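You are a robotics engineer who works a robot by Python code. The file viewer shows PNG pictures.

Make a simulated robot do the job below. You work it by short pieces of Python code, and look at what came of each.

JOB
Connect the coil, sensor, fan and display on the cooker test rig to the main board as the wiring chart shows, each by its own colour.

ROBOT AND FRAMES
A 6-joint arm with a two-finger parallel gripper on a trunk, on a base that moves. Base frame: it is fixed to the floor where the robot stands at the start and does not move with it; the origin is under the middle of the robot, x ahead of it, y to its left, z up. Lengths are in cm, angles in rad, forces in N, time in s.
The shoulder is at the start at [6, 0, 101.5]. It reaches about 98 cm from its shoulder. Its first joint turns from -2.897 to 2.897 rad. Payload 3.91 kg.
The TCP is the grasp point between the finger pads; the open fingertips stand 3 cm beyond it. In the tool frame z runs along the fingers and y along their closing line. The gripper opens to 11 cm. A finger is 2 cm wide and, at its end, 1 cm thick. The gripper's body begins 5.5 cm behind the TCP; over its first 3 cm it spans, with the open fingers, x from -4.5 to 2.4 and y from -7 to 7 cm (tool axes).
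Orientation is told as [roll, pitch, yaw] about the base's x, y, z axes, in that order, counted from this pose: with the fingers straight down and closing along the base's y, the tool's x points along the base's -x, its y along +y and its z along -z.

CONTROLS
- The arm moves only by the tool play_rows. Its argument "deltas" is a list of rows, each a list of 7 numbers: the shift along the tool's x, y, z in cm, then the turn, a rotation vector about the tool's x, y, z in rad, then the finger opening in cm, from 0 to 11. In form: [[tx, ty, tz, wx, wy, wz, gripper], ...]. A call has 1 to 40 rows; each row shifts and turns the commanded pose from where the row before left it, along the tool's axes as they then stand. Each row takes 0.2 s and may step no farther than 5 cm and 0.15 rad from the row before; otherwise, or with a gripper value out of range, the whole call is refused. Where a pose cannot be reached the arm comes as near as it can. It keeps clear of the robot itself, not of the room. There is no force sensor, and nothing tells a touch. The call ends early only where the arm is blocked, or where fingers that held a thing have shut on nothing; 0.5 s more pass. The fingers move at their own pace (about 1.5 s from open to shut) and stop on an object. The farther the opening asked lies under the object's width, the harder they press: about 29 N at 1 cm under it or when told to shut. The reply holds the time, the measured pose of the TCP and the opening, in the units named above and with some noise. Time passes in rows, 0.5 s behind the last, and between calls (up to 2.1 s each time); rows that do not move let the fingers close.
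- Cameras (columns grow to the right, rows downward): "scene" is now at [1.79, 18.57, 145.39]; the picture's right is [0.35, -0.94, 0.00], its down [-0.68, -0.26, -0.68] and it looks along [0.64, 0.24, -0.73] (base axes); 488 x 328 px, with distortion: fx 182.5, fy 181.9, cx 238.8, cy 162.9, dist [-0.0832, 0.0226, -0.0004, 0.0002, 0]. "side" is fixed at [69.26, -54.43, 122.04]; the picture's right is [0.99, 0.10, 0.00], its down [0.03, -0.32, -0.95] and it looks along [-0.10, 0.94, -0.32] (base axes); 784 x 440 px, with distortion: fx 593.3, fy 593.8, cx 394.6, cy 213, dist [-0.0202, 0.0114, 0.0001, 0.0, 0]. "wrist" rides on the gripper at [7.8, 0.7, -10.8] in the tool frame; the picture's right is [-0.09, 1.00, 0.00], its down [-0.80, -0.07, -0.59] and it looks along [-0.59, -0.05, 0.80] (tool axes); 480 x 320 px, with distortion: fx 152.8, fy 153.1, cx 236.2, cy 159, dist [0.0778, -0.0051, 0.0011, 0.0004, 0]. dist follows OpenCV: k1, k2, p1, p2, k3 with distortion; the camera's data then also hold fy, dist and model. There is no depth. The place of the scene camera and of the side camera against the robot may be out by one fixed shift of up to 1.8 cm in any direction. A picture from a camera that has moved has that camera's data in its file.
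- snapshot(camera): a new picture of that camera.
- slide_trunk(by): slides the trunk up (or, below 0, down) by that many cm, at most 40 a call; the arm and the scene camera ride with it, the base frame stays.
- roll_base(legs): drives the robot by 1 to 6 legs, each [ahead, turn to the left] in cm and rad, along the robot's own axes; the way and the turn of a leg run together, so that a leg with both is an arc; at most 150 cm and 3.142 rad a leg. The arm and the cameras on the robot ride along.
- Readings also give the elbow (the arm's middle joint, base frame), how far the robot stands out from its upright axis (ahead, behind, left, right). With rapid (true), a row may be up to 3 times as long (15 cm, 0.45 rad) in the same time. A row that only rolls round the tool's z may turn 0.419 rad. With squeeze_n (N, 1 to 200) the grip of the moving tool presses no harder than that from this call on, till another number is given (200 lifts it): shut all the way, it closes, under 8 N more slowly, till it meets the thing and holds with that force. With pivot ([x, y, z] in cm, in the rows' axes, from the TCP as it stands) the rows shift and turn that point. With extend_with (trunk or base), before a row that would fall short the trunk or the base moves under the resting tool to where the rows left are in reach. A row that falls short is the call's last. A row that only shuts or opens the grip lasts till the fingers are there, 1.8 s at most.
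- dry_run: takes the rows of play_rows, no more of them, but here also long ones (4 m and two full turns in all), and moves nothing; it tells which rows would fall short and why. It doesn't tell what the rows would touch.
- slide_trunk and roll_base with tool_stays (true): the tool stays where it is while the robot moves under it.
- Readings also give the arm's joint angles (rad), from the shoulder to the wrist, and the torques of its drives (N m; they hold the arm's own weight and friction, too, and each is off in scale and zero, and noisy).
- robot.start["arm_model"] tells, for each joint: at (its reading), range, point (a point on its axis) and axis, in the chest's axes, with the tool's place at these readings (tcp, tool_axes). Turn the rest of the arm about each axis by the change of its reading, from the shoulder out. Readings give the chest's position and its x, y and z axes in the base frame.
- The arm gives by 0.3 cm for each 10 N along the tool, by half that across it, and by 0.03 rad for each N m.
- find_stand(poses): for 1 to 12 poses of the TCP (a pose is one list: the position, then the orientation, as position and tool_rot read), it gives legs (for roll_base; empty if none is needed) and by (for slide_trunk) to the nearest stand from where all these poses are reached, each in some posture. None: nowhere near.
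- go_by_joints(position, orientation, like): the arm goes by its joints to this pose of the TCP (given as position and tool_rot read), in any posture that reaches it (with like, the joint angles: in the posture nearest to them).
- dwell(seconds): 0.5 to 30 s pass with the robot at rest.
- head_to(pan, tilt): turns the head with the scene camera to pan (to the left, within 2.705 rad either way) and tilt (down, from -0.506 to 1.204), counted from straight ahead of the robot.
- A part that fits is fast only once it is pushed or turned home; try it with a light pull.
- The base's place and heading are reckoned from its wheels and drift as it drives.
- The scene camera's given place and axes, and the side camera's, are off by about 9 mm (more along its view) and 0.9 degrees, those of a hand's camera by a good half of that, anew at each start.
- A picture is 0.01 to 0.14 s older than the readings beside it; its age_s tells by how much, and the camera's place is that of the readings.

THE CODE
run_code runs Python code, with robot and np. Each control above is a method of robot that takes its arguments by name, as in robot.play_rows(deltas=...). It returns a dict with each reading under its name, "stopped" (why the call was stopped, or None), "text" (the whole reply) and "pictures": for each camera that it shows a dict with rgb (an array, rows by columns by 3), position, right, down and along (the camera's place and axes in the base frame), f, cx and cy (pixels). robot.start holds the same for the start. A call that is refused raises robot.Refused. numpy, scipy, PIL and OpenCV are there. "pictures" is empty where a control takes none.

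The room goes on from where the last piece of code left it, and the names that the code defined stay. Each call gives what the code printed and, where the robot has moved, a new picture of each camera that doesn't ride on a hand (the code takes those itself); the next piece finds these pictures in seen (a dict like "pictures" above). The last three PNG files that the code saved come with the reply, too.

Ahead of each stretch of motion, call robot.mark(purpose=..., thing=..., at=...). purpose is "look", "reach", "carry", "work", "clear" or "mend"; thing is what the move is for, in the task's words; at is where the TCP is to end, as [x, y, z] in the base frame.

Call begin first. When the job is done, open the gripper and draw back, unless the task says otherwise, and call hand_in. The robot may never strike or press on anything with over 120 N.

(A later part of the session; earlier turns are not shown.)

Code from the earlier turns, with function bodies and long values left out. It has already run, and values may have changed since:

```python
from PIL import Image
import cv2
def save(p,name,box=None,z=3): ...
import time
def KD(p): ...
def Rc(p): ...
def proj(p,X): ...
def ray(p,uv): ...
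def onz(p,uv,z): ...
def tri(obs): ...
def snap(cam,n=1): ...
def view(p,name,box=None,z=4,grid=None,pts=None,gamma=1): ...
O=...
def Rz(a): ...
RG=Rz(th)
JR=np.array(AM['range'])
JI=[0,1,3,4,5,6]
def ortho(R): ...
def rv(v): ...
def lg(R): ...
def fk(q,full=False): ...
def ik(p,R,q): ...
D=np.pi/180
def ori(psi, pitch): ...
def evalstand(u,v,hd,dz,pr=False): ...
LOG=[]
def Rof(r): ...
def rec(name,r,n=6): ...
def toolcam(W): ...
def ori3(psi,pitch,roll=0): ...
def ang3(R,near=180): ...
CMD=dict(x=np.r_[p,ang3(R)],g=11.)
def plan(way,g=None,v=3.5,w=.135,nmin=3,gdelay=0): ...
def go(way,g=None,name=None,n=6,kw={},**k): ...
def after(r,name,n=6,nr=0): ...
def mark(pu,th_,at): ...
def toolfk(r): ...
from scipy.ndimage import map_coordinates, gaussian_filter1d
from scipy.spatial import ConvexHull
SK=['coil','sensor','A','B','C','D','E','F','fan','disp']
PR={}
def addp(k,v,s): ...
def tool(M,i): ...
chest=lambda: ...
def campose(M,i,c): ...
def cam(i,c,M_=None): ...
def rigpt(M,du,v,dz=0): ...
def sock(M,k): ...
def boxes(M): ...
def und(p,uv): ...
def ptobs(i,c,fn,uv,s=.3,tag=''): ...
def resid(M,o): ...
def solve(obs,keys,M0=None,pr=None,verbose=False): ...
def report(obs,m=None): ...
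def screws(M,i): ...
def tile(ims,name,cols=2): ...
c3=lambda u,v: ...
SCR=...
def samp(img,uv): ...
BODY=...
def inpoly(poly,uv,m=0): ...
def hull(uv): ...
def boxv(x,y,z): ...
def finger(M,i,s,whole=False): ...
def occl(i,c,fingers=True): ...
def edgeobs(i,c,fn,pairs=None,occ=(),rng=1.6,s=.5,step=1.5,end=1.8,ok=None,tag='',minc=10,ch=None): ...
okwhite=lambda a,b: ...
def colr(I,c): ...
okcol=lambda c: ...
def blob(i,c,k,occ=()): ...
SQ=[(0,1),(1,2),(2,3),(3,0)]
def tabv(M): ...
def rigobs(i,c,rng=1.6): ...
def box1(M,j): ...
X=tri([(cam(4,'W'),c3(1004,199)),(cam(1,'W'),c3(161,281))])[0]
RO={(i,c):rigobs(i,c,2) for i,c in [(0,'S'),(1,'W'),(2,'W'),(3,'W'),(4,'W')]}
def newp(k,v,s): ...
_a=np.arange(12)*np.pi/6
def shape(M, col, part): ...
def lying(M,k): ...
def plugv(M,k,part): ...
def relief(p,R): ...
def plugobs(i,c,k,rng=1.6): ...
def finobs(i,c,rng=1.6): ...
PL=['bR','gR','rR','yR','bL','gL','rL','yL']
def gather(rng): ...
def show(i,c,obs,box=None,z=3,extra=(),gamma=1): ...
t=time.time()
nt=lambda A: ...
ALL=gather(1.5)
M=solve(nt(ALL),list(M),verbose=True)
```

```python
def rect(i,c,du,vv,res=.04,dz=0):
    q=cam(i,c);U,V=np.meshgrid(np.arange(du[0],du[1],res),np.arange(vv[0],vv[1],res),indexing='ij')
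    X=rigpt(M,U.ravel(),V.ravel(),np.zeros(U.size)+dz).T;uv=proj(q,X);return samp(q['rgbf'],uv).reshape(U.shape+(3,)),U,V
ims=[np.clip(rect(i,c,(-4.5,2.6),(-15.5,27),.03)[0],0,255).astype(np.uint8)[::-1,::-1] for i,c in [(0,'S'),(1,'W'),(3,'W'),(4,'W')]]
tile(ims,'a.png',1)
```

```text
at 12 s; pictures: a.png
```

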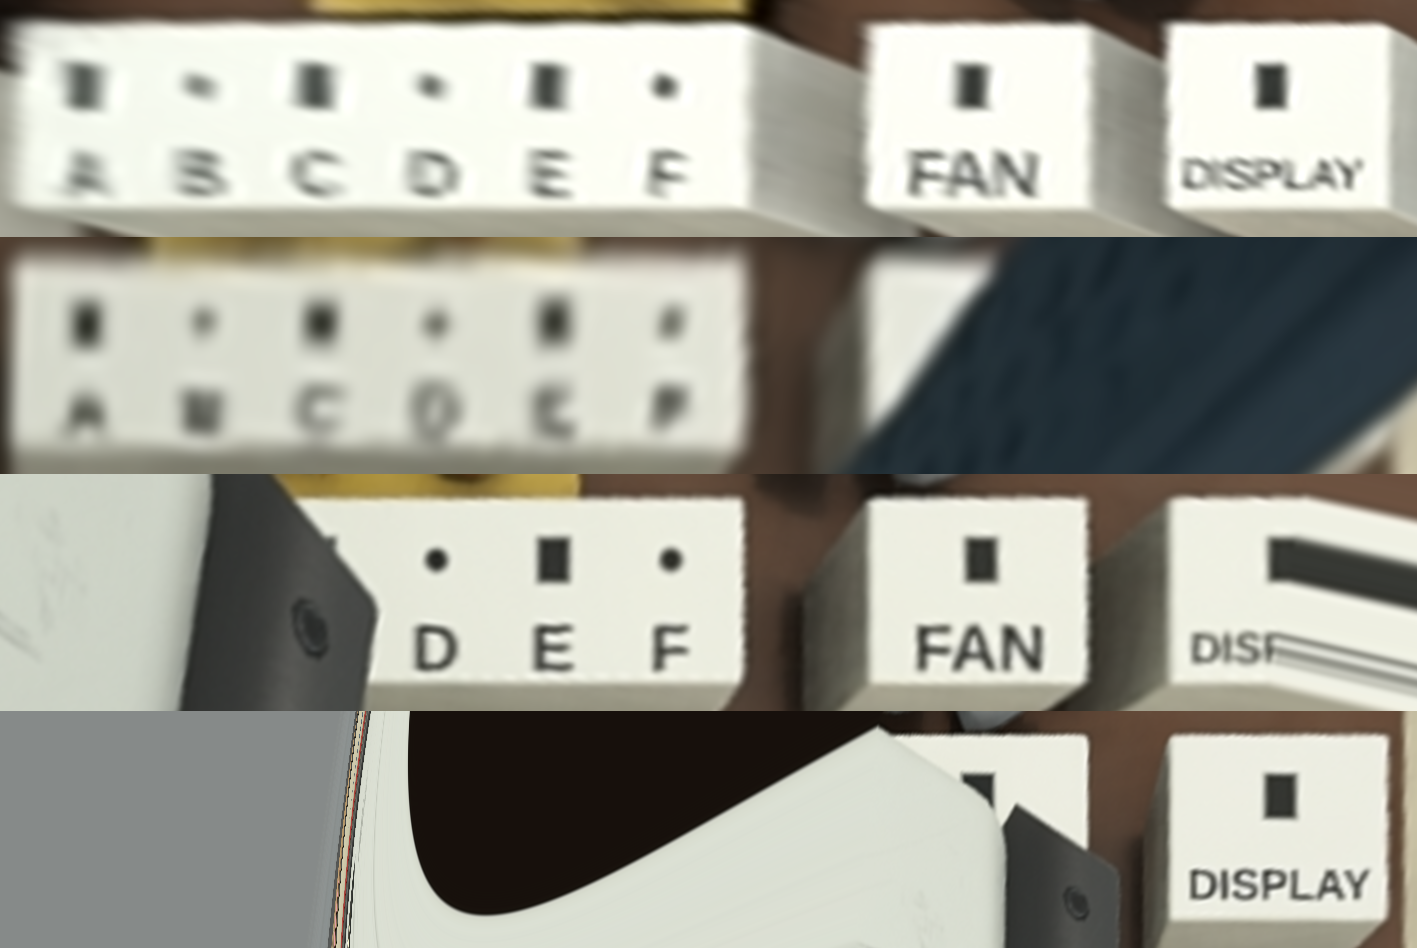

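```python
newp('bev',[-.06],[.1]);newp('lu',[-2.63]*10,.3);newp('lv',[0]*10,.3)
def box1(M,j):
    f,b,h1,h2,a,c=M['bx'];s=M['sv'];lo,hi=[(s[0]-h1,s[0]+h1),(s[1]-h1,s[1]+h1),(s[7]-c,s[2]+c),(s[8]-h2,s[8]+h2),(s[9]-h2,s[9]+h2)][j]
    return rigpt(M,np.array([-f,b,b,-f]),np.array([lo,lo,hi,hi]),np.zeros(4)+M['bev'][0]).T
def label(M,k): j=SK.index(k);return rigpt(M,M['lu'][j],M['sv'][j]+M['lv'][j])
def blob(i,c,k,occ=(),lab=False):
    q=cam(i,c);v0=M['sv'][SK.index(k)];u0=-2.63 if lab else 0
    hu,hv=((.72,.75) if len(k)==1 else (.72,2.0) if k in('fan','coil') else (.5,2.75)) if lab else (.68,.48) if k in('A','C','E','fan','disp') else (.35,.35)
    X=rigpt(M,u0,v0);Xc=(X-q['position'])@Rc(q);H,Wd=q['rgb'].shape[:2]
    if Xc[2]<3 or np.linalg.norm(Xc[:2])>2*Xc[2]: return []
    J=np.linalg.inv((proj(q,X+np.eye(3)[:2]*.1)-proj(q,X)).T/.1);mu,mv=np.linalg.norm(J,axis=1)*1.7+.04
    if lab:
        if hu+mu*.75>.98 or (len(k)>1 and hv+mv*.75>3.2): return []
        mu=min(mu,.98-hu);mv=min(mv,3.2-hv)
    if hv+mv>2.4 and len(k)==1: return []
    d=np.zeros(2)
    for it in range(3):
        U,V=np.meshgrid(u0+d[0]+np.arange(-hu-mu,hu+mu,.03),v0+d[1]+np.arange(-hv-mv,hv+mv,.03),indexing='ij');U,V=U.ravel(),V.ravel()
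        uv=proj(q,rigpt(M,U,V,0*U).T)
        if uv.min()<1 or uv[:,0].max()>Wd-2 or uv[:,1].max()>H-2 or any(inpoly(o,uv[::37],0).any() for o in occ): return []
        x0,y0=np.maximum(uv.min(0).astype(int)-6,0);x1,y1=uv.max(0).astype(int)+8
        I=samp(q['rgbf'][y0:y1,x0:x1],uv-[x0,y0]);l=I.mean(1);w=np.clip(np.percentile(l,70)-5-l,0,None)
        if w.max()<25: return []
        c1=np.array([U@w,V@w])/w.sum();j=SK.index(k);d=c1-([M['lu'][j],v0+M['lv'][j]] if lab else [0,v0])
    if (I.max(1)-I.min(1)).max()>32: return []
    return [ptobs(i,c,(lambda M:label(M,k)) if lab else (lambda M:sock(M,k)),proj(q,rigpt(M,*c1)),.25 if lab else .13,k+("'" if lab else ''))]
def rigobs(i,c,rng=1.6,oc=()):
    oc=occl(i,c)+list(oc);o=[]
    for k in SK: o+=blob(i,c,k,oc)+blob(i,c,k,oc,True)
    for j in range(5): o+=edgeobs(i,c,lambda M,j=j:box1(M,j),SQ,oc,rng,ok=okwhite,tag=f'bx{j}_',step=3,end=2.5,s=.8)
    return o
ALL=gather(1.5);M=solve(ALL,list(M));ALL=gather(1.3);M=solve(ALL,list(M),verbose=True);report(ALL);print(np.diff(M['sv']))
```

```text
rig [79.425  0.017 84.493] +- [0.068 0.002 0.071]
sv [ 43.122  35.103  24.383  20.893  17.4    13.916  10.415   6.911  -2.334 -11.331] +- [0.102 0.091 0.077 0.075 0.073 0.066 0.066 0.067 0.072 0.082]
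bx [3.592 1.978 3.411 3.286 1.9   2.257] +- [0.018 0.019 0.067 0.013 1.    0.034]
he [-0.076  0.093  0.708 -0.012  0.004  0.002] +- [0.021 0.043 0.05  0.002 0.001 0.002]
side [ 1.074  1.713 -0.43   0.007 -0.015  0.001] +- [0.187 0.181 0.099 0.001 0.002 0.002]
scene [0. 0. 0. 0. 0. 0.] +- [2.   2.   2.   0.03 0.03 0.03]
scr [ 2.372  2.51   4.589 -6.374] +- [0.03  0.017 0.021 0.053]
rail [ 6.1 -5.5 -7.6] +- [0.5 0.1 0.5]
tab [ 52.    -21.     79.922   0.   ] +- [3.    3.    0.073 0.02 ]
t1 [ 0.017  0.015  0.044 -0.002  0.001 -0.001] +- [0.054 0.067 0.06  0.002 0.002 0.002]
t2 [-0.031 -0.002  0.009 -0.001 -0.001 -0.002] +- [0.05  0.065 0.052 0.002 0.002 0.002]
t3 [-0.065 -0.052 -0.004  0.001 -0.003  0.001] +- [0.044 0.052 0.051 0.002 0.002 0.002]
t4 [ 0.081  0.023 -0.049  0.    -0.002 -0.002] +- [0.058 0.065 0.052 0.002 0.002 0.002]
fin [1.019 2.995 0.067 0.982] +- [0.012 0.046 0.012 0.016]
usb [2.5   1.515 1.301 1.311 1.219 0.705] +- [0.031 0.015 0.03  0.055 0.107 0.185]
rnd [2.527 0.668 1.    0.101] +- [0.055 0.006 0.3   0.042]
bR [ 56.889 -10.751  -1.578] +- [0.061 0.078 0.009]
gR [62.946 -8.394 -1.564] +- [0.062 0.079 0.014]
rR [ 66.918 -10.952  -1.55 ] +- [0.063 0.077 0.011]
yR [ 71.108 -10.527  -1.56 ] +- [0.069 0.084 0.018]
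bL [57.099 38.111  1.573] +- [0.109 0.113 0.051]
gL [62.362 40.438  1.583] +- [0.123 0.135 0.058]
rL [65.646 37.977  1.608] +- [0.094 0.086 0.044]
yL [70.28  38.249  1.601] +- [0.103 0.126 0.053]
bev [-0.123] +- [0.013]
lu [-2.63  -2.63  -2.63  -2.63  -2.63  -2.639 -2.633 -2.596 -2.615 -2.618] +- [0.3   0.3   0.3   0.3   0.3   0.037 0.037 0.041 0.029 0.038]
lv [ 0.     0.     0.     0.     0.     0.069  0.122  0.144 -0.004 -0.03 ] +- [0.3   0.3   0.3   0.3   0.3   0.038 0.039 0.04  0.038 0.057]
coil0S n1 0.08 | sensor0S n1 0.06 | A0S n1 0.07 | B0S n1 0.00 | C0S n1 0.04 | D0S n1 0.01 | E0S n1 0.03 | F0S n1 0.02 | F'0S n1 0.54 | fan0S n1 0.04 | fan'0S n1 0.14 | disp0S n1 0.08 | disp'0S n1 0.00 | bx0_0S n20 0.17 | bx1_0S n22 0.14 | bx2_0S n62 0.16 | bx3_0S n42 0.22 | bx4_0S n49 0.20 | bR0S n15 0.26 | gR0S n13 0.26 | rR0S n16 0.34 | yR0S n18 0.22 | bL0S n2 0.06 | gL0S n2 0.06 | rL0S n6 0.14 | yL0S n8 0.26 | coil1W n1 0.04 | sensor1W n1 0.08 | A1W n1 0.06 | B1W n1 0.04 | C1W n1 0.04 | D1W n1 0.06 | E1W n1 0.05 | F1W n1 0.05 | bx0_1W n11 0.31 | bx1_1W n16 0.33 | bx2_1W n40 0.18 | bx3_1W n4 0.12 | bR1W n11 0.21 | gR1W n11 0.10 | rR1W n11 0.17 | yR1W n7 0.29 | bL1W n11 0.12 | gL1W n10 0.09 | rL1W n11 0.12 | yL1W n8 0.11 | bR2W n29 0.20 | gR2W n21 0.15 | rR2W n19 0.18 | yR2W n10 0.09 | rL2W n11 0.22 | D3W n1 0.01 | D'3W n1 0.00 | E3W n1 0.02 | E'3W n1 0.01 | F3W n1 0.01 | F'3W n1 0.15 | fan3W n1 0.04 | fan'3W n1 0.10 | bx2_3W n39 0.14 | bx3_3W n56 0.16 | bx4_3W n26 0.09 | bR3W n18 0.14 | gR3W n28 0.25 | rR3W n23 0.25 | yR3W n22 0.22 | disp4W n1 0.06 | bx3_4W n33 0.11 | bx4_4W n78 0.13 | bR4W n41 0.09 | bRm4W n12 0.17 | rR4W n32 0.25 | rRm4W n4 0.09 | fin1S n17 0.17 | fin1S n10 0.87 | fin2S n14 0.27 | fin2S n5 0.56 | fin3S n11 0.52 | fin3S n13 0.29 | fin4S n15 0.35 | fin4S n10 0.29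 | fin2W n20 0.61 | fin2W n24 0.58 | fin4W n16 0.33 | fin4W n20 0.27 | scr4W n4 0.45 | scr4S n4 0.11
[ -8.01894015 -10.72058072  -3.48971035  -3.49318871  -3.48398998  -3.50101631  -3.50381373  -9.24531202  -8.99734627]
at 12 s; pictures: none, as the robot has not moved
```

```python
PR['rnd']=(np.array([2.53,.668,1.1,.22]),np.array([.1,.1,.3,.01]));M['rnd'][3]=.22
def grasp_pose(k,alpha,clear=.08,front=.42,m=None):
    m=m or M;u,v,a=m[k];psi=(a/D)%360;R=ori3(psi,90-alpha);back=front+2*np.sin(alpha*D)
    c=np.array([u-back*np.cos(a),v-back*np.sin(a),m['tab'][2]+clear]);return np.r_[c-R@[-1,0,3],psi,90-alpha,0]
def est(i=-1,m=None):
    i%=len(LOG);p,R=tool(m or M,i);return np.r_[p,ang3(R,LOG[i]['cmd'][3])]
def off(i=-1): return est(i)-LOG[i]['cmd']
print(off(3).round(2),off(4).round(2))
G=grasp_pose('rR',32);print(G.round(2))
mark('reach','red lead, right plug',G)
o_=np.r_[off(4)[:3],0,0,0]
e=go([G-o_+[0,0,.45,0,0,0]],g=2.6,name='at rR',v=2)
def locate(i=-1,plugs=(),verbose=True,oc=(),side=True):
    global M
    i%=len(LOG)
    if f't{i}' not in M: newp(f't{i}',np.zeros(6),[.1]*3+[.003]*3)
    for rng in (2.2,1.3):
        A=rigobs(i,'W',rng,oc)+(finobs(i,'S',rng) if side else [])
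        for k in plugs: A+=plugobs(i,'W',k,rng)
        M=solve(A,[f't{i}'],verbose=verbose and rng<2)
    if verbose: report(A);print('est',est(i).round(2),'off',off(i).round(2))
    LOG[i]['obs']=A;return A
A=locate(-1,['rR','bR','gR','yR']);print('to go',(G-est()).round(2))
Image.fromarray(show(5,'W',A,(20,60,400,260),4)).save('a.png');Image.fromarray(show(5,'S',A,(370,320,500,410),9)).save('b.png')
```

```text
[-0.31 -0.01  0.05  0.01  0.04  0.08] [-0.19  0.23 -0.26 -0.07 -0.14  0.11]
[ 66.84  -7.46  82.44 271.22  58.     0.  ]
5 at rR rows 3 t 12.8 cmd [ 67.03  -7.69  83.15 271.22  58.     0.  ] | cam-cmd [-0.05  0.07 -0.04] [-0.17 -0.1   0.08] | read-cmd [-0.15  0.13  0.  ] open 2.55
   q [-0.278, 0.312, 0.0, 2.037, -0.984, 1.361, -0.775] tau [-0.18, -14.76, 0.15, -6.52, -0.58, 0.64, 0.06] trunk [-23.0, 38.0]
t5 [ 0.092 -0.051 -0.055 -0.004  0.    -0.   ] +- [0.007 0.006 0.006 0.001 0.001 0.001]
fan5W n1 0.05 | disp5W n1 0.03 | disp'5W n1 2.12 | bx3_5W n36 0.17 | bx4_5W n90 0.13 | fin5S n9 0.38 | fin5S n4 0.24 | rR5W n34 0.27 | rRm5W n2 0.84 | bR5W n50 0.08 | bRm5W n18 0.61 | gR5W n21 0.13 | gRm5W n4 0.26 | yR5W n17 0.08 | yRm5W n5 0.86
est [ 66.92  -7.52  83.09 271.09  58.08   0.04] off [-0.12  0.18 -0.06 -0.13  0.08  0.04]
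to go [-0.07  0.06 -0.65  0.13 -0.08 -0.04]
at 13 s; pictures: scene, side, a.png, b.png
```

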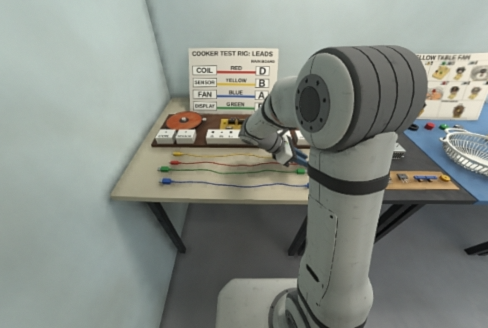

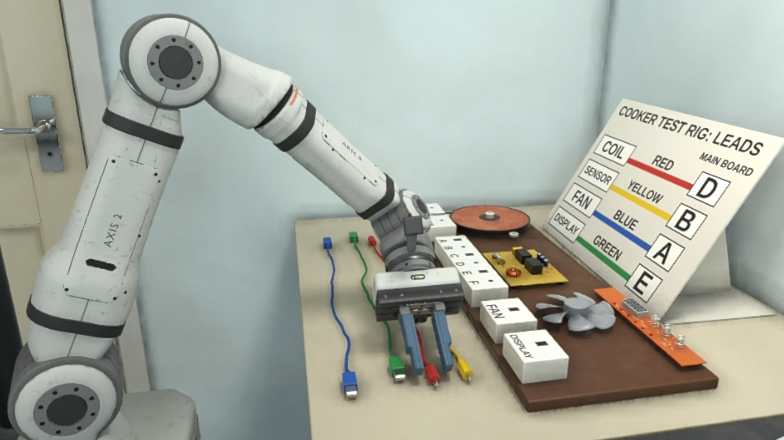

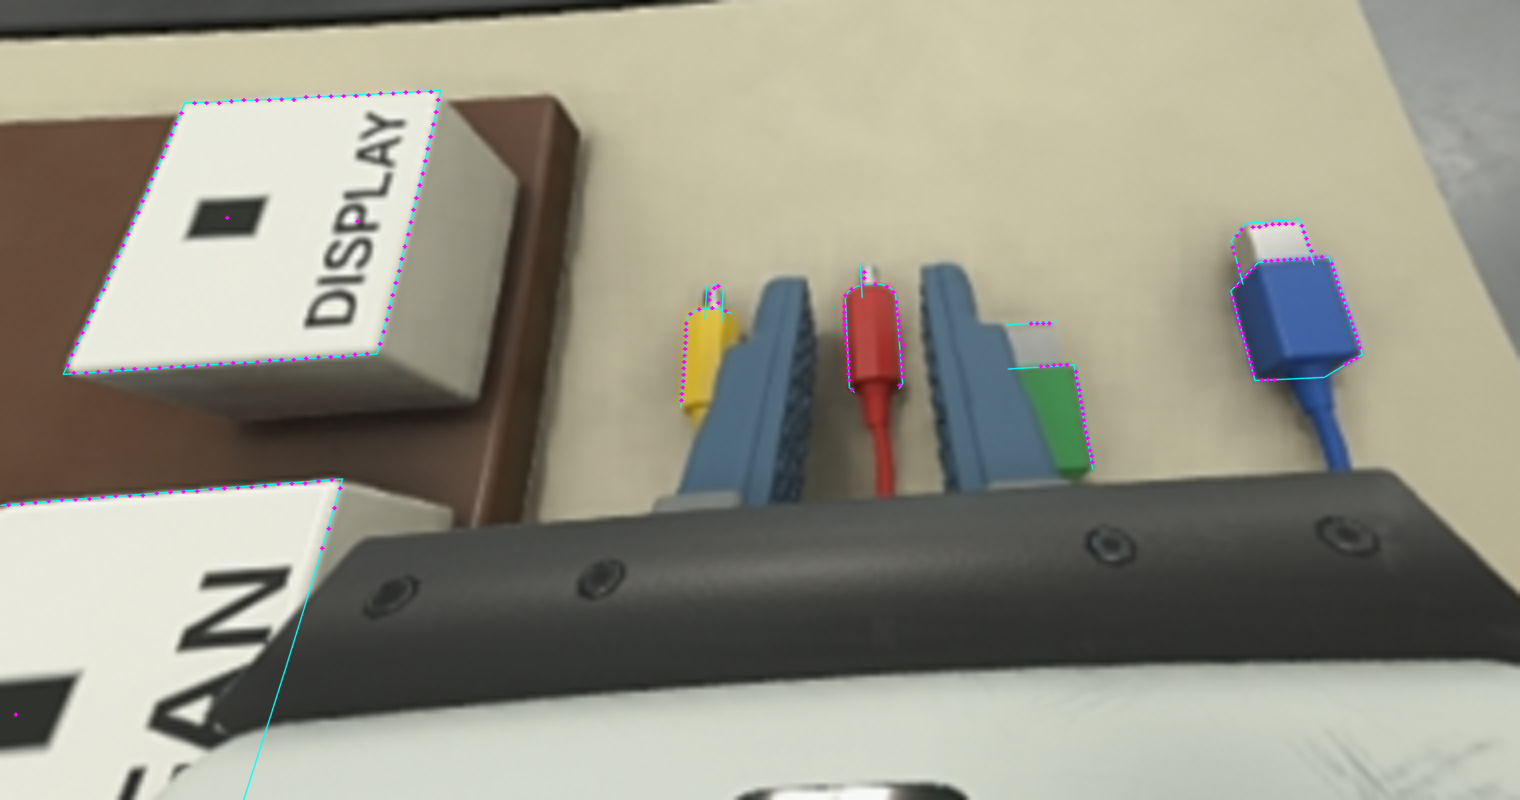

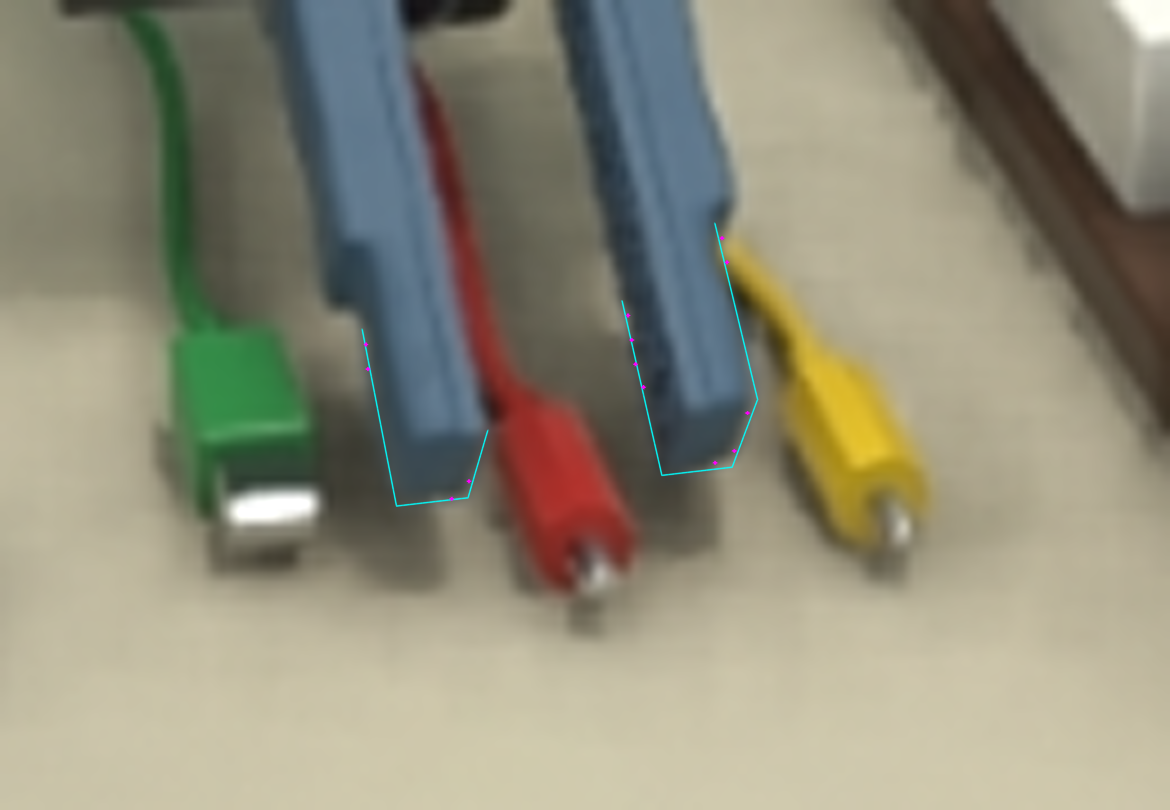

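```python
def rigobs(i,c,rng=1.6,oc=()):
    oc=occl(i,c)+list(oc);o=[]
    for k in SK: o+=blob(i,c,k,oc)
    for j in range(5): o+=edgeobs(i,c,lambda M,j=j:box1(M,j),SQ,oc,rng,ok=okwhite,tag=f'bx{j}_',step=3,end=2.5,s=.8)
    return o
def down_close(target,name,g=0):
    rows,P=plan([target],nmin=2,v=2);rows+=[[0]*6+[g]]
    r=robot.play_rows(deltas=rows);CMD['x']=P[-1].copy();CMD['g']=g
    if r['stopped']: print(r['text'])
    return after(r,name,6,len(rows))
d=G-est();d[3:]=0
e=down_close(CMD['x']+d,'grip rR')
A=locate(-1,['bR','gR','yR']);print('to go',(G-est()).round(2))
Image.fromarray(show(6,'W',A,(180,100,300,195),10,[plugv(M,'rR',0),plugv(M,'rR',1)])).save('a.png');view(e['S'],'b.png',(370,320,500,410),9)
```

```text
6 grip rR rows 3 t 14.2 cmd [ 66.96  -7.63  82.5  271.22  58.     0.  ] | cam-cmd [ 0.01  0.14 -0.21] [-0.13 -0.2  -0.03] | read-cmd [-0.11  0.09 -0.08] open 1.27
   q [-0.278, 0.323, 0.0, 2.042, -0.988, 1.351, -0.761] tau [0.13, -14.65, 0.24, -7.16, -0.64, 0.75, 0.01] trunk [-23.0, 38.0]
t6 [ 0.056 -0.05  -0.126 -0.001 -0.    -0.   ] +- [0.007 0.006 0.007 0.002 0.001 0.001]
disp6W n1 0.03 | bx3_6W n33 0.17 | bx4_6W n94 0.16 | fin6S n8 0.25 | fin6S n2 0.16 | bR6W n52 0.10 | bRm6W n17 0.65 | gR6W n34 0.19 | yR6W n33 0.28 | yRm6W n3 1.12
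est [ 66.94  -7.5   82.38 271.16  57.93   0.11] off [-0.02  0.13 -0.12 -0.06 -0.07  0.11]
to go [-0.1   0.05  0.06  0.06  0.07 -0.11]
at 14 s; pictures: scene, side, a.png, b.png
```

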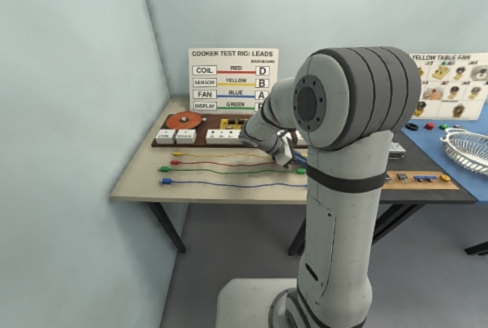

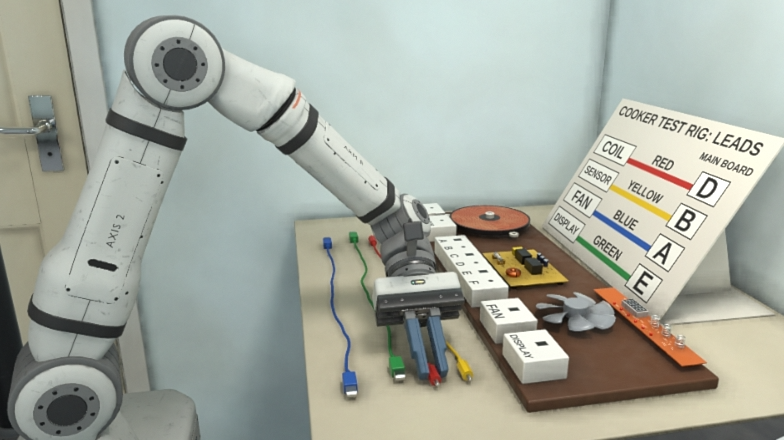

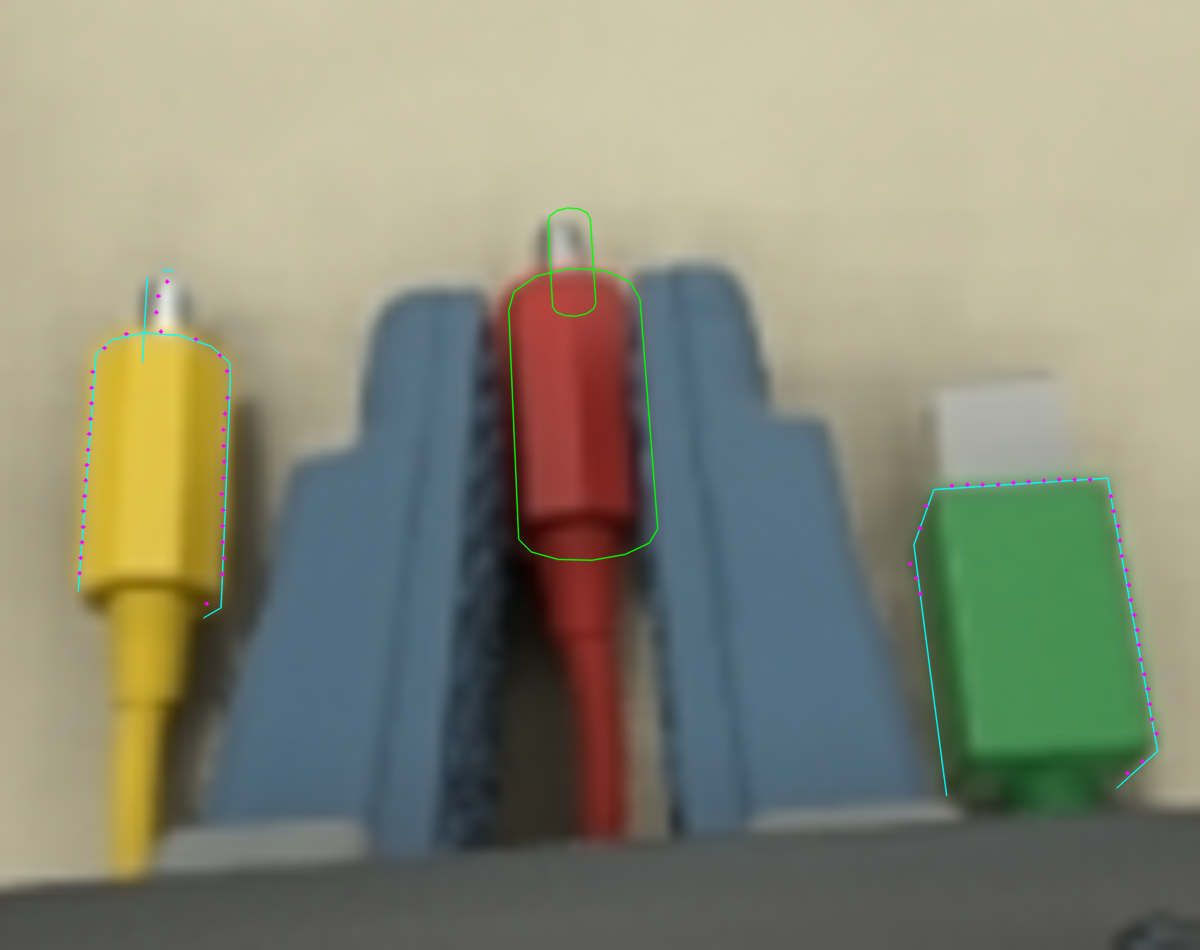

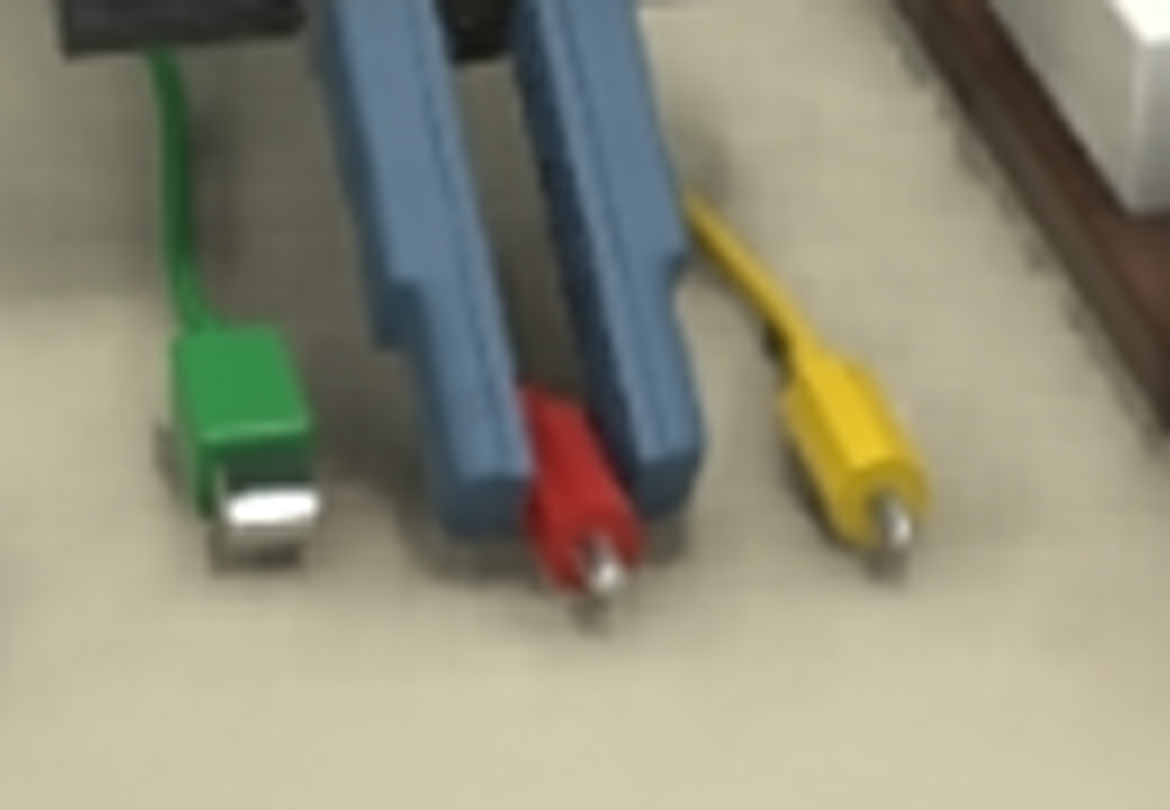

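```python
def held_init(k,i,alpha):
    p,R=tool(M,i);c,_=lying(M,k);h=R.T@(c-p);h[1]=0
    newp('h',np.r_[h,alpha*D,0],[.1,.04,.1,.04,.015]);HELD.update(k=k,i=i);print('h',M['h'].round(3))
HELD={}
def hframe(M):
    x,y,z,a,b=M['h'];R=np.array([[np.sin(a),0,np.cos(a)],[0,-1,0],[np.cos(a),0,-np.sin(a)]]).T@Rz(b);return np.array([x,y,z]),R
def held(M,i): p,R=tool(M,i);h,Rh=hframe(M);return p+R@h,R@Rh
def heldv(M,i,part): p,R=held(M,i);return shape(M,HELD['k'][0],part)@R.T+p
def pinlen(): return M['usb'][3] if HELD['k'][0] in 'bg' else M['rnd'][2]
def ins_pose(k,psi,gap):
    # TCP pose with the plug upright and its tip gap cm over the socket
    h,Rh=hframe(M);c,s=np.cos(psi*D),np.sin(psi*D);x=np.array([0,0,-1.]);z=np.array([c,s,0]);R=np.array([x,np.cross(z,x),z]).T@Rh.T
    return np.r_[sock(M,k)+[0,0,pinlen()+gap]-R@h,ang3(R,psi)]
M['rnd'][2]=1.0
held_init('rR',6,32)
T=ins_pose('D',298,1.0);print(T.round(2))
def simq(way,**k):
    rows,P=plan(way,**k);c,Cx=chest();q=np.array(LOG[-1]['r']['joint angles']);Q=[q]
    for x in P:
        q,ok=ik(Cx.T@(RG@x[:3]-c),Cx.T@RG@ori3(*x[3:]),q);Q.append(q)
        if not ok: print('no ik',x)
    Q=np.array(Q);V=np.r_[boxv((-1,1),(-2.4,2.4),(3,3)),boxv((-2.4,2.4),(-6.1,6.1),(-11,-5.5)),boxv((-4.5,0),(-1.4,1.4),(-10.5,-5.8)),boxv((-4,4),(-4,4),(-23,-12)),boxv((6.8,10.2),(-.8,2.3),(-14,-10.6))]
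    X=np.array([V@ori3(*x[3:]).T+x[:3] for x in P]);over=X[...,0]>75.3
    print('rows',len(P),'margin',np.minimum(Q-JR[:,0],JR[:,1]-Q)[:,JI].min().round(2),'min|q6|',np.abs(Q[:,5]).min().round(2),'max dq',np.abs(np.diff(Q,axis=0)).max().round(2),'max v',X[...,1].max().round(1),'max u',X[...,0].max().round(1),'min z',X[...,2].min().round(2),'min z over rig',X[...,2][over].min().round(2) if over.any() else None,'end q',q.round(2))
    return P
o_=np.array([-.1,.1,-.1,0,0,0]);x=CMD['x']
way=[[x[0],x[1]+.5,x[2]+4,x[3],54,0],[70,0,94,280,10,0],np.r_[T[:2],T[2]+3,T[3:]]-o_,T-o_]
P=simq(way);print(P.round(1))
```

```text
h [0.299 0.    3.88  0.559 0.   ]
[ 80.27  12.32  89.94 298.   -32.     0.  ]
rows 16 margin 0.38 min|q6| 1.32 max dq 0.13 max v 15.5 max u 91.2 min z 81.37 min z over rig 86.97 end q [-0.08  0.58  0.    1.2   0.51  1.59 -2.02]
[[ 67.   -7.6  83.8 271.2  57.2   0. ]
 [ 67.   -7.1  86.5 271.2  54.    0. ]
 [ 67.2  -6.1  89.  272.   46.8   0. ]
 [ 67.6  -5.1  90.7 273.3  39.5   0. ]
 [ 68.1  -4.   92.  274.7  32.3   0. ]
 [ 68.6  -2.8  93.  276.3  25.1   0. ]
 [ 69.2  -1.5  93.7 278.   17.9   0. ]
 [ 69.9  -0.1  94.  279.8  10.7   0. ]
 [ 71.    1.5  94.  282.    3.7   0. ]
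 [ 72.4   3.3  93.9 284.7  -3.2   0. ]
 [ 74.1   5.3  93.9 287.6 -10.    0. ]
 [ 75.9   7.4  93.8 290.6 -16.8   0. ]
 [ 77.8   9.5  93.6 293.8 -23.4   0. ]
 [ 79.8  11.6  93.3 297.  -30.1   0. ]
 [ 80.4  12.2  91.4 298.  -32.    0. ]
 [ 80.4  12.2  90.  298.  -32.    0. ]]
at 14 s; pictures: none, as the robot has not moved
```

```python
mark('carry','red lead plug to main board socket D',ins_pose('D',298,-pinlen()))
e=go(way,name='over D')
A=locate(-1,side=False)
def closeup(i,k,name='a.png',A=(),ov=True):
    i%=len(LOG);ex=[heldv(M,i,0),heldv(M,i,1),np.array([sock(M,k),sock(M,k)+[0,0,1]])] if ov else []
    ims=[]
    for c,h,z in (('W',35,10),('S',25,14)):
        u,v=proj(cam(i,c),sock(M,k)+[0,0,1.7])[0].astype(int);ims.append(show(i,c,A,(u-h,v-h,u+h,v+h),z,ex))
    tile(ims,name)
closeup(-1,'D');Image.fromarray(show(7,'W',A,(0,0,480,260),3)).save('b.png')
def tiprel(i,k):
    i%=len(LOG);p,R=held(M,i);return p+R[:,0]*pinlen()-sock(M,k),R[:,0]
print(tiprel(-1,'D'))
```

```text
7 over D rows 16 t 17.9 cmd [ 80.37  12.22  90.04 298.   -32.     0.  ] | cam-cmd [-0.05 -0.22 -0.09] [-0.18  0.15 -0.09] | read-cmd [-0.13  0.03  0.02] open 1.26
   q [-0.077, 0.578, 0.0, 1.216, 0.51, 1.58, -2.018] tau [-0.21, -21.67, -0.13, -8.57, 0.48, 0.24, 0.09] trunk [-23.0, 38.0]
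t7 [-0.037 -0.087  0.009 -0.002  0.001  0.003] +- [0.021 0.011 0.022 0.001 0.003 0.001]
coil7W n1 0.03 | D7W n1 0.05 | E7W n1 0.22 | F7W n1 0.09 | bx0_7W n5 0.14 | bx1_7W n7 0.10 | bx2_7W n29 0.18
est [ 80.09  12.17  89.95 298.11 -31.82  -0.15] off [-0.28 -0.05 -0.09  0.11  0.18 -0.15]
(array([-0.18459486, -0.17022029,  1.00698856]), array([-0.00074846, -0.0040356 , -0.99999158]))
at 18 s; pictures: scene, side, a.png, b.png
```

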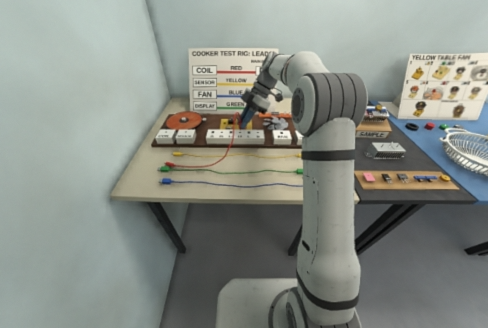

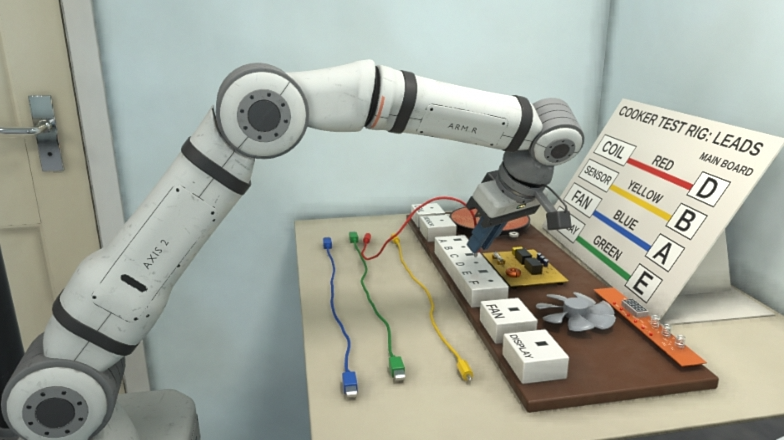

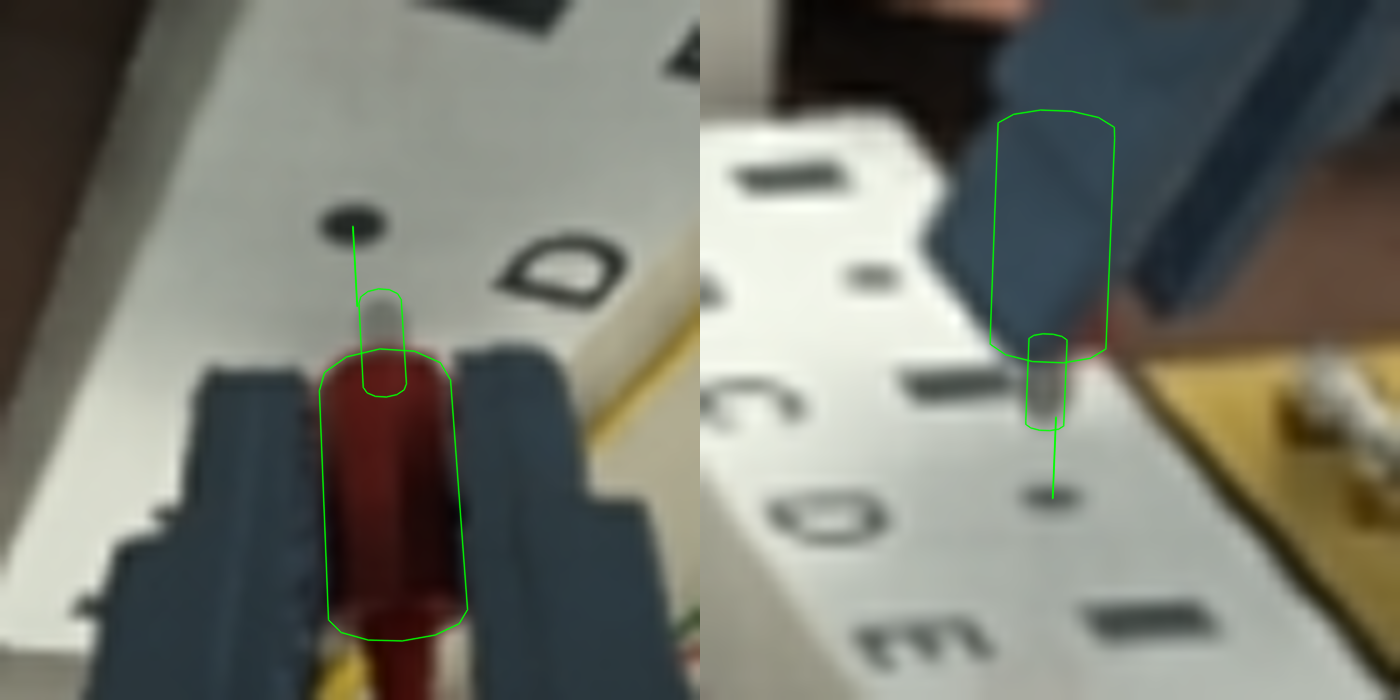

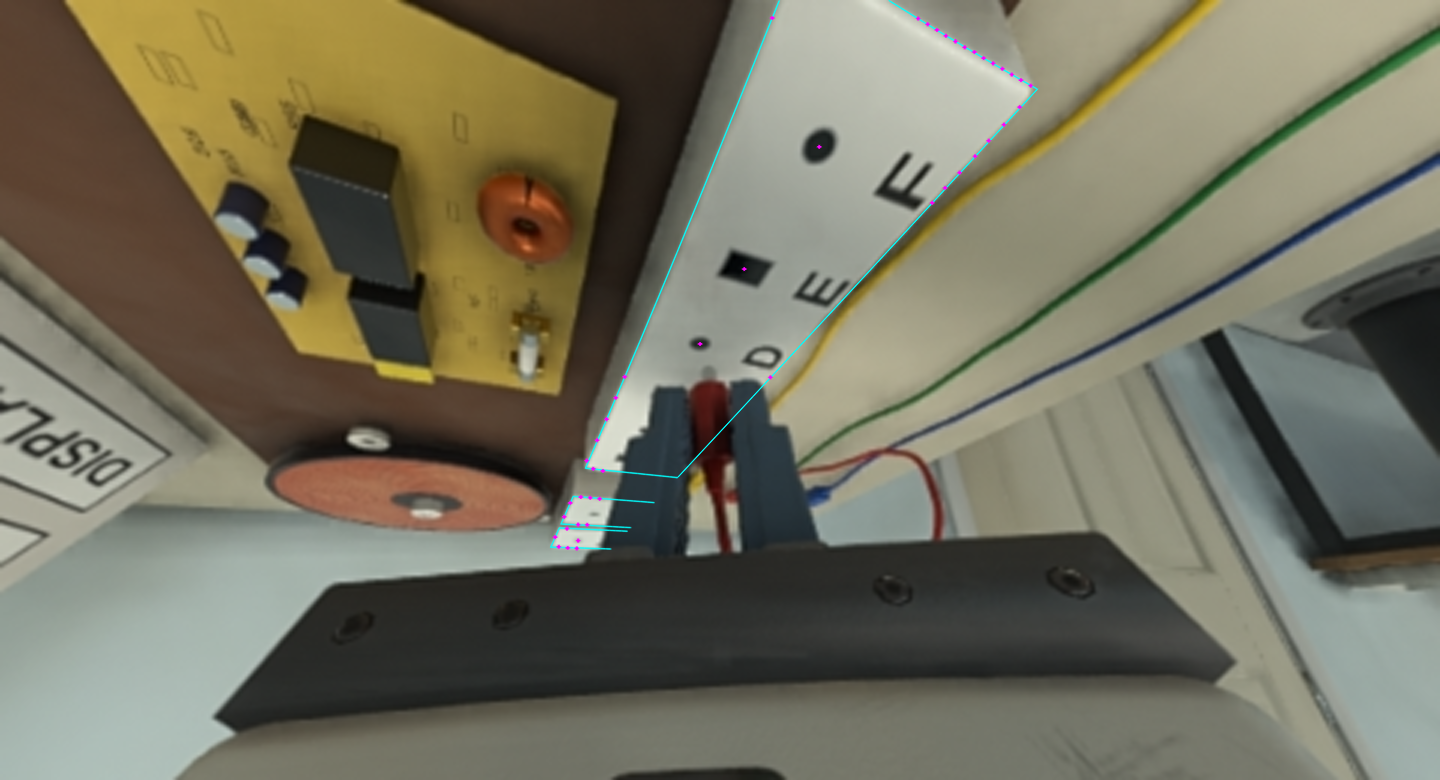

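```python
okwhite=lambda a,b:(a.min(1)>115)&(a.mean(1)>b.mean(1)+15)&(a.max(1)-a.min(1)<20+.04*a.max(1))
BASE=[o for o in ALL if not o['tag'].endswith("'") and o['tag'] not in('rRm','yRm')]
A5=locate(5,['rR','bR','gR','yR'],False);A6=locate(6,['bR','gR','yR'],False);A7=locate(7,verbose=False)
BASE+=[o for o in A5+A6+A7 if o['tag'] not in('rRm','yRm')]
GK=lambda:[k for k in M if k not in('h','lu','lv','scene','rail') and not(k[0]=='t' and k[1:].isdigit() and not any(o['i']==int(k[1:]) for o in BASE))]
PR['rnd']=(np.array([2.53,.668,.95,.22]),np.array([.1,.1,.01,.01]))
M=solve(BASE,GK(),verbose=True);report(A7)
held_init('rR',6,32);print(tiprel(7,'D'))
def closeup(i,k,name='a.png',A=()):
    i%=len(LOG);ex=[heldv(M,i,0),heldv(M,i,1),np.array([sock(M,k),sock(M,k)+[0,0,.3]])]
    ims=[]
    for E in (ex,[]):
      for c,h,z in (('W',30,12),('S',20,18)):
        u,v=proj(cam(i,c),sock(M,k)+[0,0,1.2])[0].astype(int);ims.append(show(i,c,A if E else [],(u-h,v-h*7//10,u+h,v+h*7//10),z,E,gamma=.8))
    tile(ims,name)
closeup(7,'D')
```

```text
rig [79.417  0.016 84.513] +- [0.049 0.002 0.054]
sv [ 43.143  35.123  24.401  20.913  17.421  13.943  10.437   6.94   -2.305 -11.296] +- [0.087 0.077 0.064 0.062 0.061 0.05  0.049 0.047 0.05  0.057]
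bx [3.593 1.985 3.407 3.278 1.9   2.265] +- [0.012 0.011 0.064 0.009 1.    0.014]
he [-0.082  0.119  0.709 -0.011  0.005  0.003] +- [0.017 0.035 0.041 0.001 0.001 0.001]
side [ 0.986  1.784 -0.417  0.007 -0.014  0.001] +- [0.149 0.136 0.089 0.001 0.002 0.001]
scr [ 2.353  2.511  4.59  -6.382] +- [0.027 0.017 0.02  0.046]
tab [ 52.    -21.     79.951   0.   ] +- [3.    3.    0.056 0.02 ]
t1 [ 0.018  0.023  0.043 -0.002 -0.    -0.001] +- [0.051 0.066 0.057 0.002 0.002 0.001]
t2 [-0.031  0.004  0.019 -0.001 -0.001 -0.002] +- [0.046 0.064 0.048 0.002 0.002 0.002]
t3 [-0.073 -0.027  0.023  0.002 -0.003  0.001] +- [0.038 0.046 0.045 0.002 0.002 0.001]
t4 [ 0.052  0.056 -0.023  0.001 -0.002 -0.002] +- [0.042 0.047 0.039 0.002 0.001 0.001]
fin [1.018 2.974 0.066 0.977] +- [0.011 0.042 0.01  0.014]
usb [2.487 1.51  1.309 1.253 1.276 0.651] +- [0.015 0.012 0.02  0.026 0.05  0.077]
rnd [2.485 0.668 0.95  0.22 ] +- [0.037 0.004 0.01  0.01 ]
bR [ 56.859 -10.687  -1.579] +- [0.045 0.057 0.005]
gR [62.915 -8.356 -1.562] +- [0.043 0.053 0.008]
rR [ 66.896 -10.896  -1.543] +- [0.045 0.056 0.009]
yR [ 71.088 -10.499  -1.554] +- [0.048 0.056 0.009]
bL [57.111 38.135  1.575] +- [0.102 0.106 0.051]
gL [62.373 40.459  1.586] +- [0.115 0.128 0.059]
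rL [65.661 37.984  1.607] +- [0.082 0.077 0.044]
yL [70.294 38.265  1.599] +- [0.089 0.118 0.053]
bev [-0.127] +- [0.007]
t5 [ 0.062 -0.02  -0.027 -0.003  0.    -0.   ] +- [0.041 0.046 0.04  0.002 0.001 0.001]
t6 [ 0.023 -0.021 -0.098  0.    -0.    -0.   ] +- [0.042 0.046 0.041 0.002 0.001 0.001]
t7 [-0.03  -0.074  0.027 -0.001  0.001  0.002] +- [0.052 0.059 0.046 0.002 0.003 0.002]
coil7W n1 0.02 | D7W n1 0.02 | E7W n1 0.26 | F7W n1 0.05 | bx0_7W n6 0.22 | bx1_7W n7 0.10 | bx2_7W n54 0.17 | fin7S n2 0.21 | fin7S n7 0.29
h [0.29  0.    3.857 0.559 0.   ]
(array([-0.16649112, -0.18428846,  1.08107226]), array([-0.00114269, -0.00364104, -0.99999272]))
at 18 s; pictures: a.png
```

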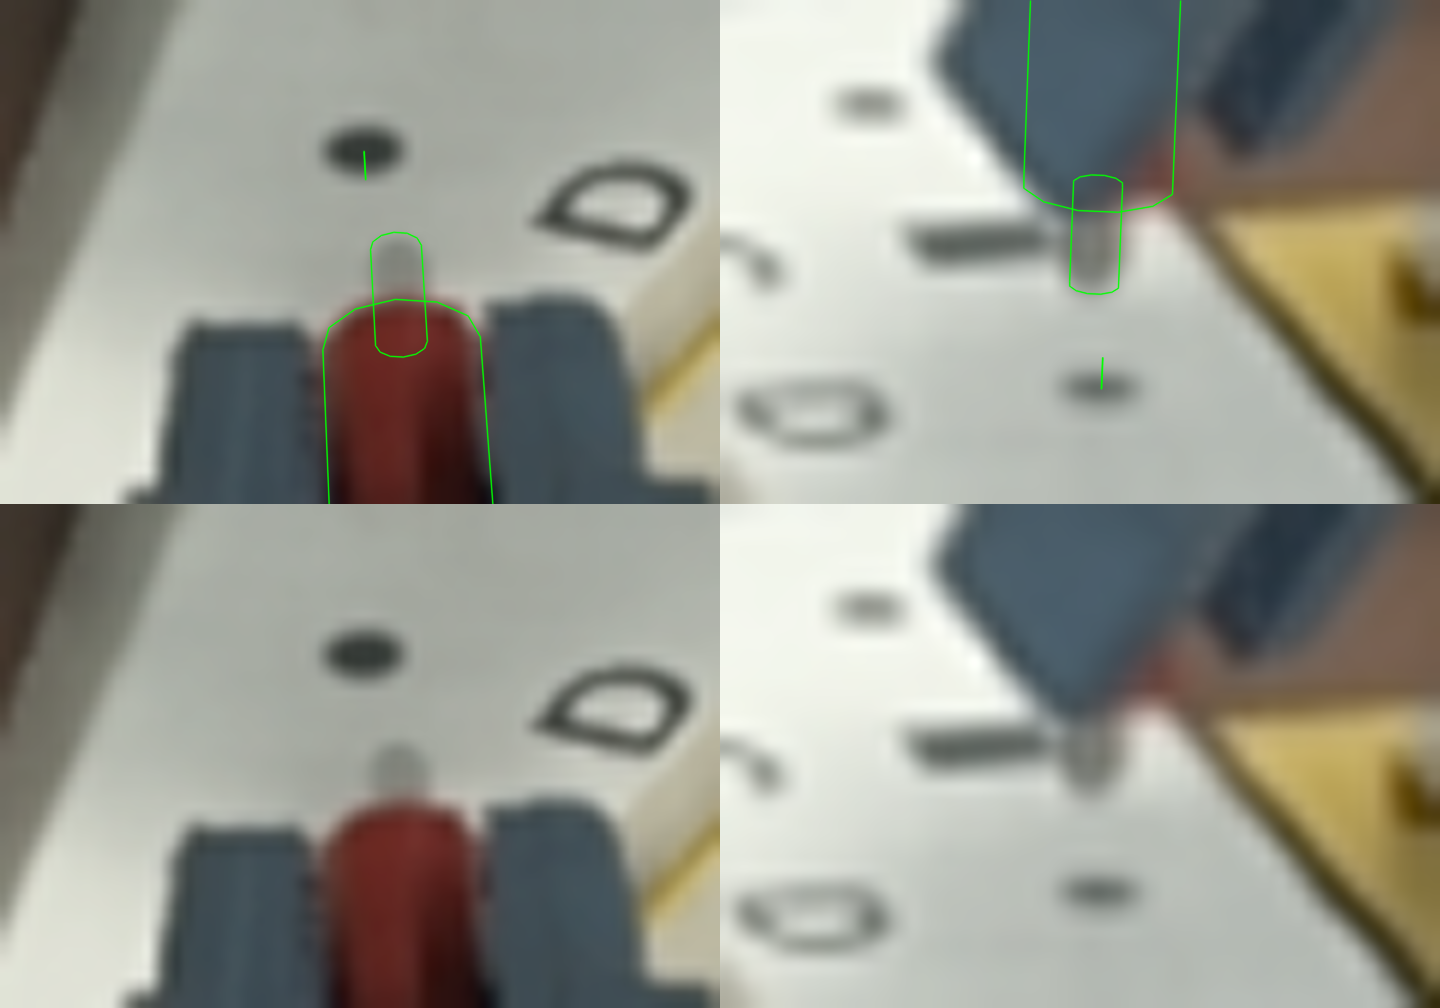

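```python
M['rnd'][2:]=[1.0,.25];PR['rnd']=(np.array([2.5,.668,1.0,.25]),np.array([.1,.1,.01,.01]))
h,Rh=hframe(M);M['h'][:3]-=.03*Rh[:,2]
def nudge(d,name,n=2,g=None,**k):
    return go([CMD['x']+np.r_[d,np.zeros(6-len(d))]],name=name,nmin=n,g=g,**k)
d,ax=tiprel(-1,'D');print(d)
e=nudge([0,0,.15]-d,'mouth D');A=locate(-1);print(tiprel(-1,'D'));closeup(-1,'D')
```

```text
[-0.18065772 -0.15799568  1.03099235]
8 mouth D rows 2 t 18.6 cmd [ 80.55  12.38  89.16 298.   -32.     0.  ] | cam-cmd [-0.03 -0.08 -0.03] [-0.08  0.13 -0.01] | read-cmd [-0.16  0.07  0.09] open 1.26
   q [-0.079, 0.586, 0.0, 1.223, 0.51, 1.564, -2.023] tau [-0.27, -21.59, 0.04, -8.74, 0.61, 0.3, -0.06] trunk [-23.0, 38.0]
t8 [-0.076 -0.087  0.072 -0.002  0.002  0.001] +- [0.016 0.011 0.019 0.002 0.003 0.002]
D8W n1 0.17 | E8W n1 0.36 | F8W n1 0.05 | bx0_8W n6 0.13 | bx1_8W n4 0.22 | bx2_8W n58 0.22 | fin8S n6 0.42
est [ 80.26  12.31  89.25 297.91 -31.8   -0.16] off [-0.29 -0.07  0.09 -0.09  0.2  -0.16]
(array([-0.01654994, -0.03590488,  0.30682679]), array([-0.00080294, -0.00444543, -0.9999898 ]))
at 19 s; pictures: scene, side, a.png
```

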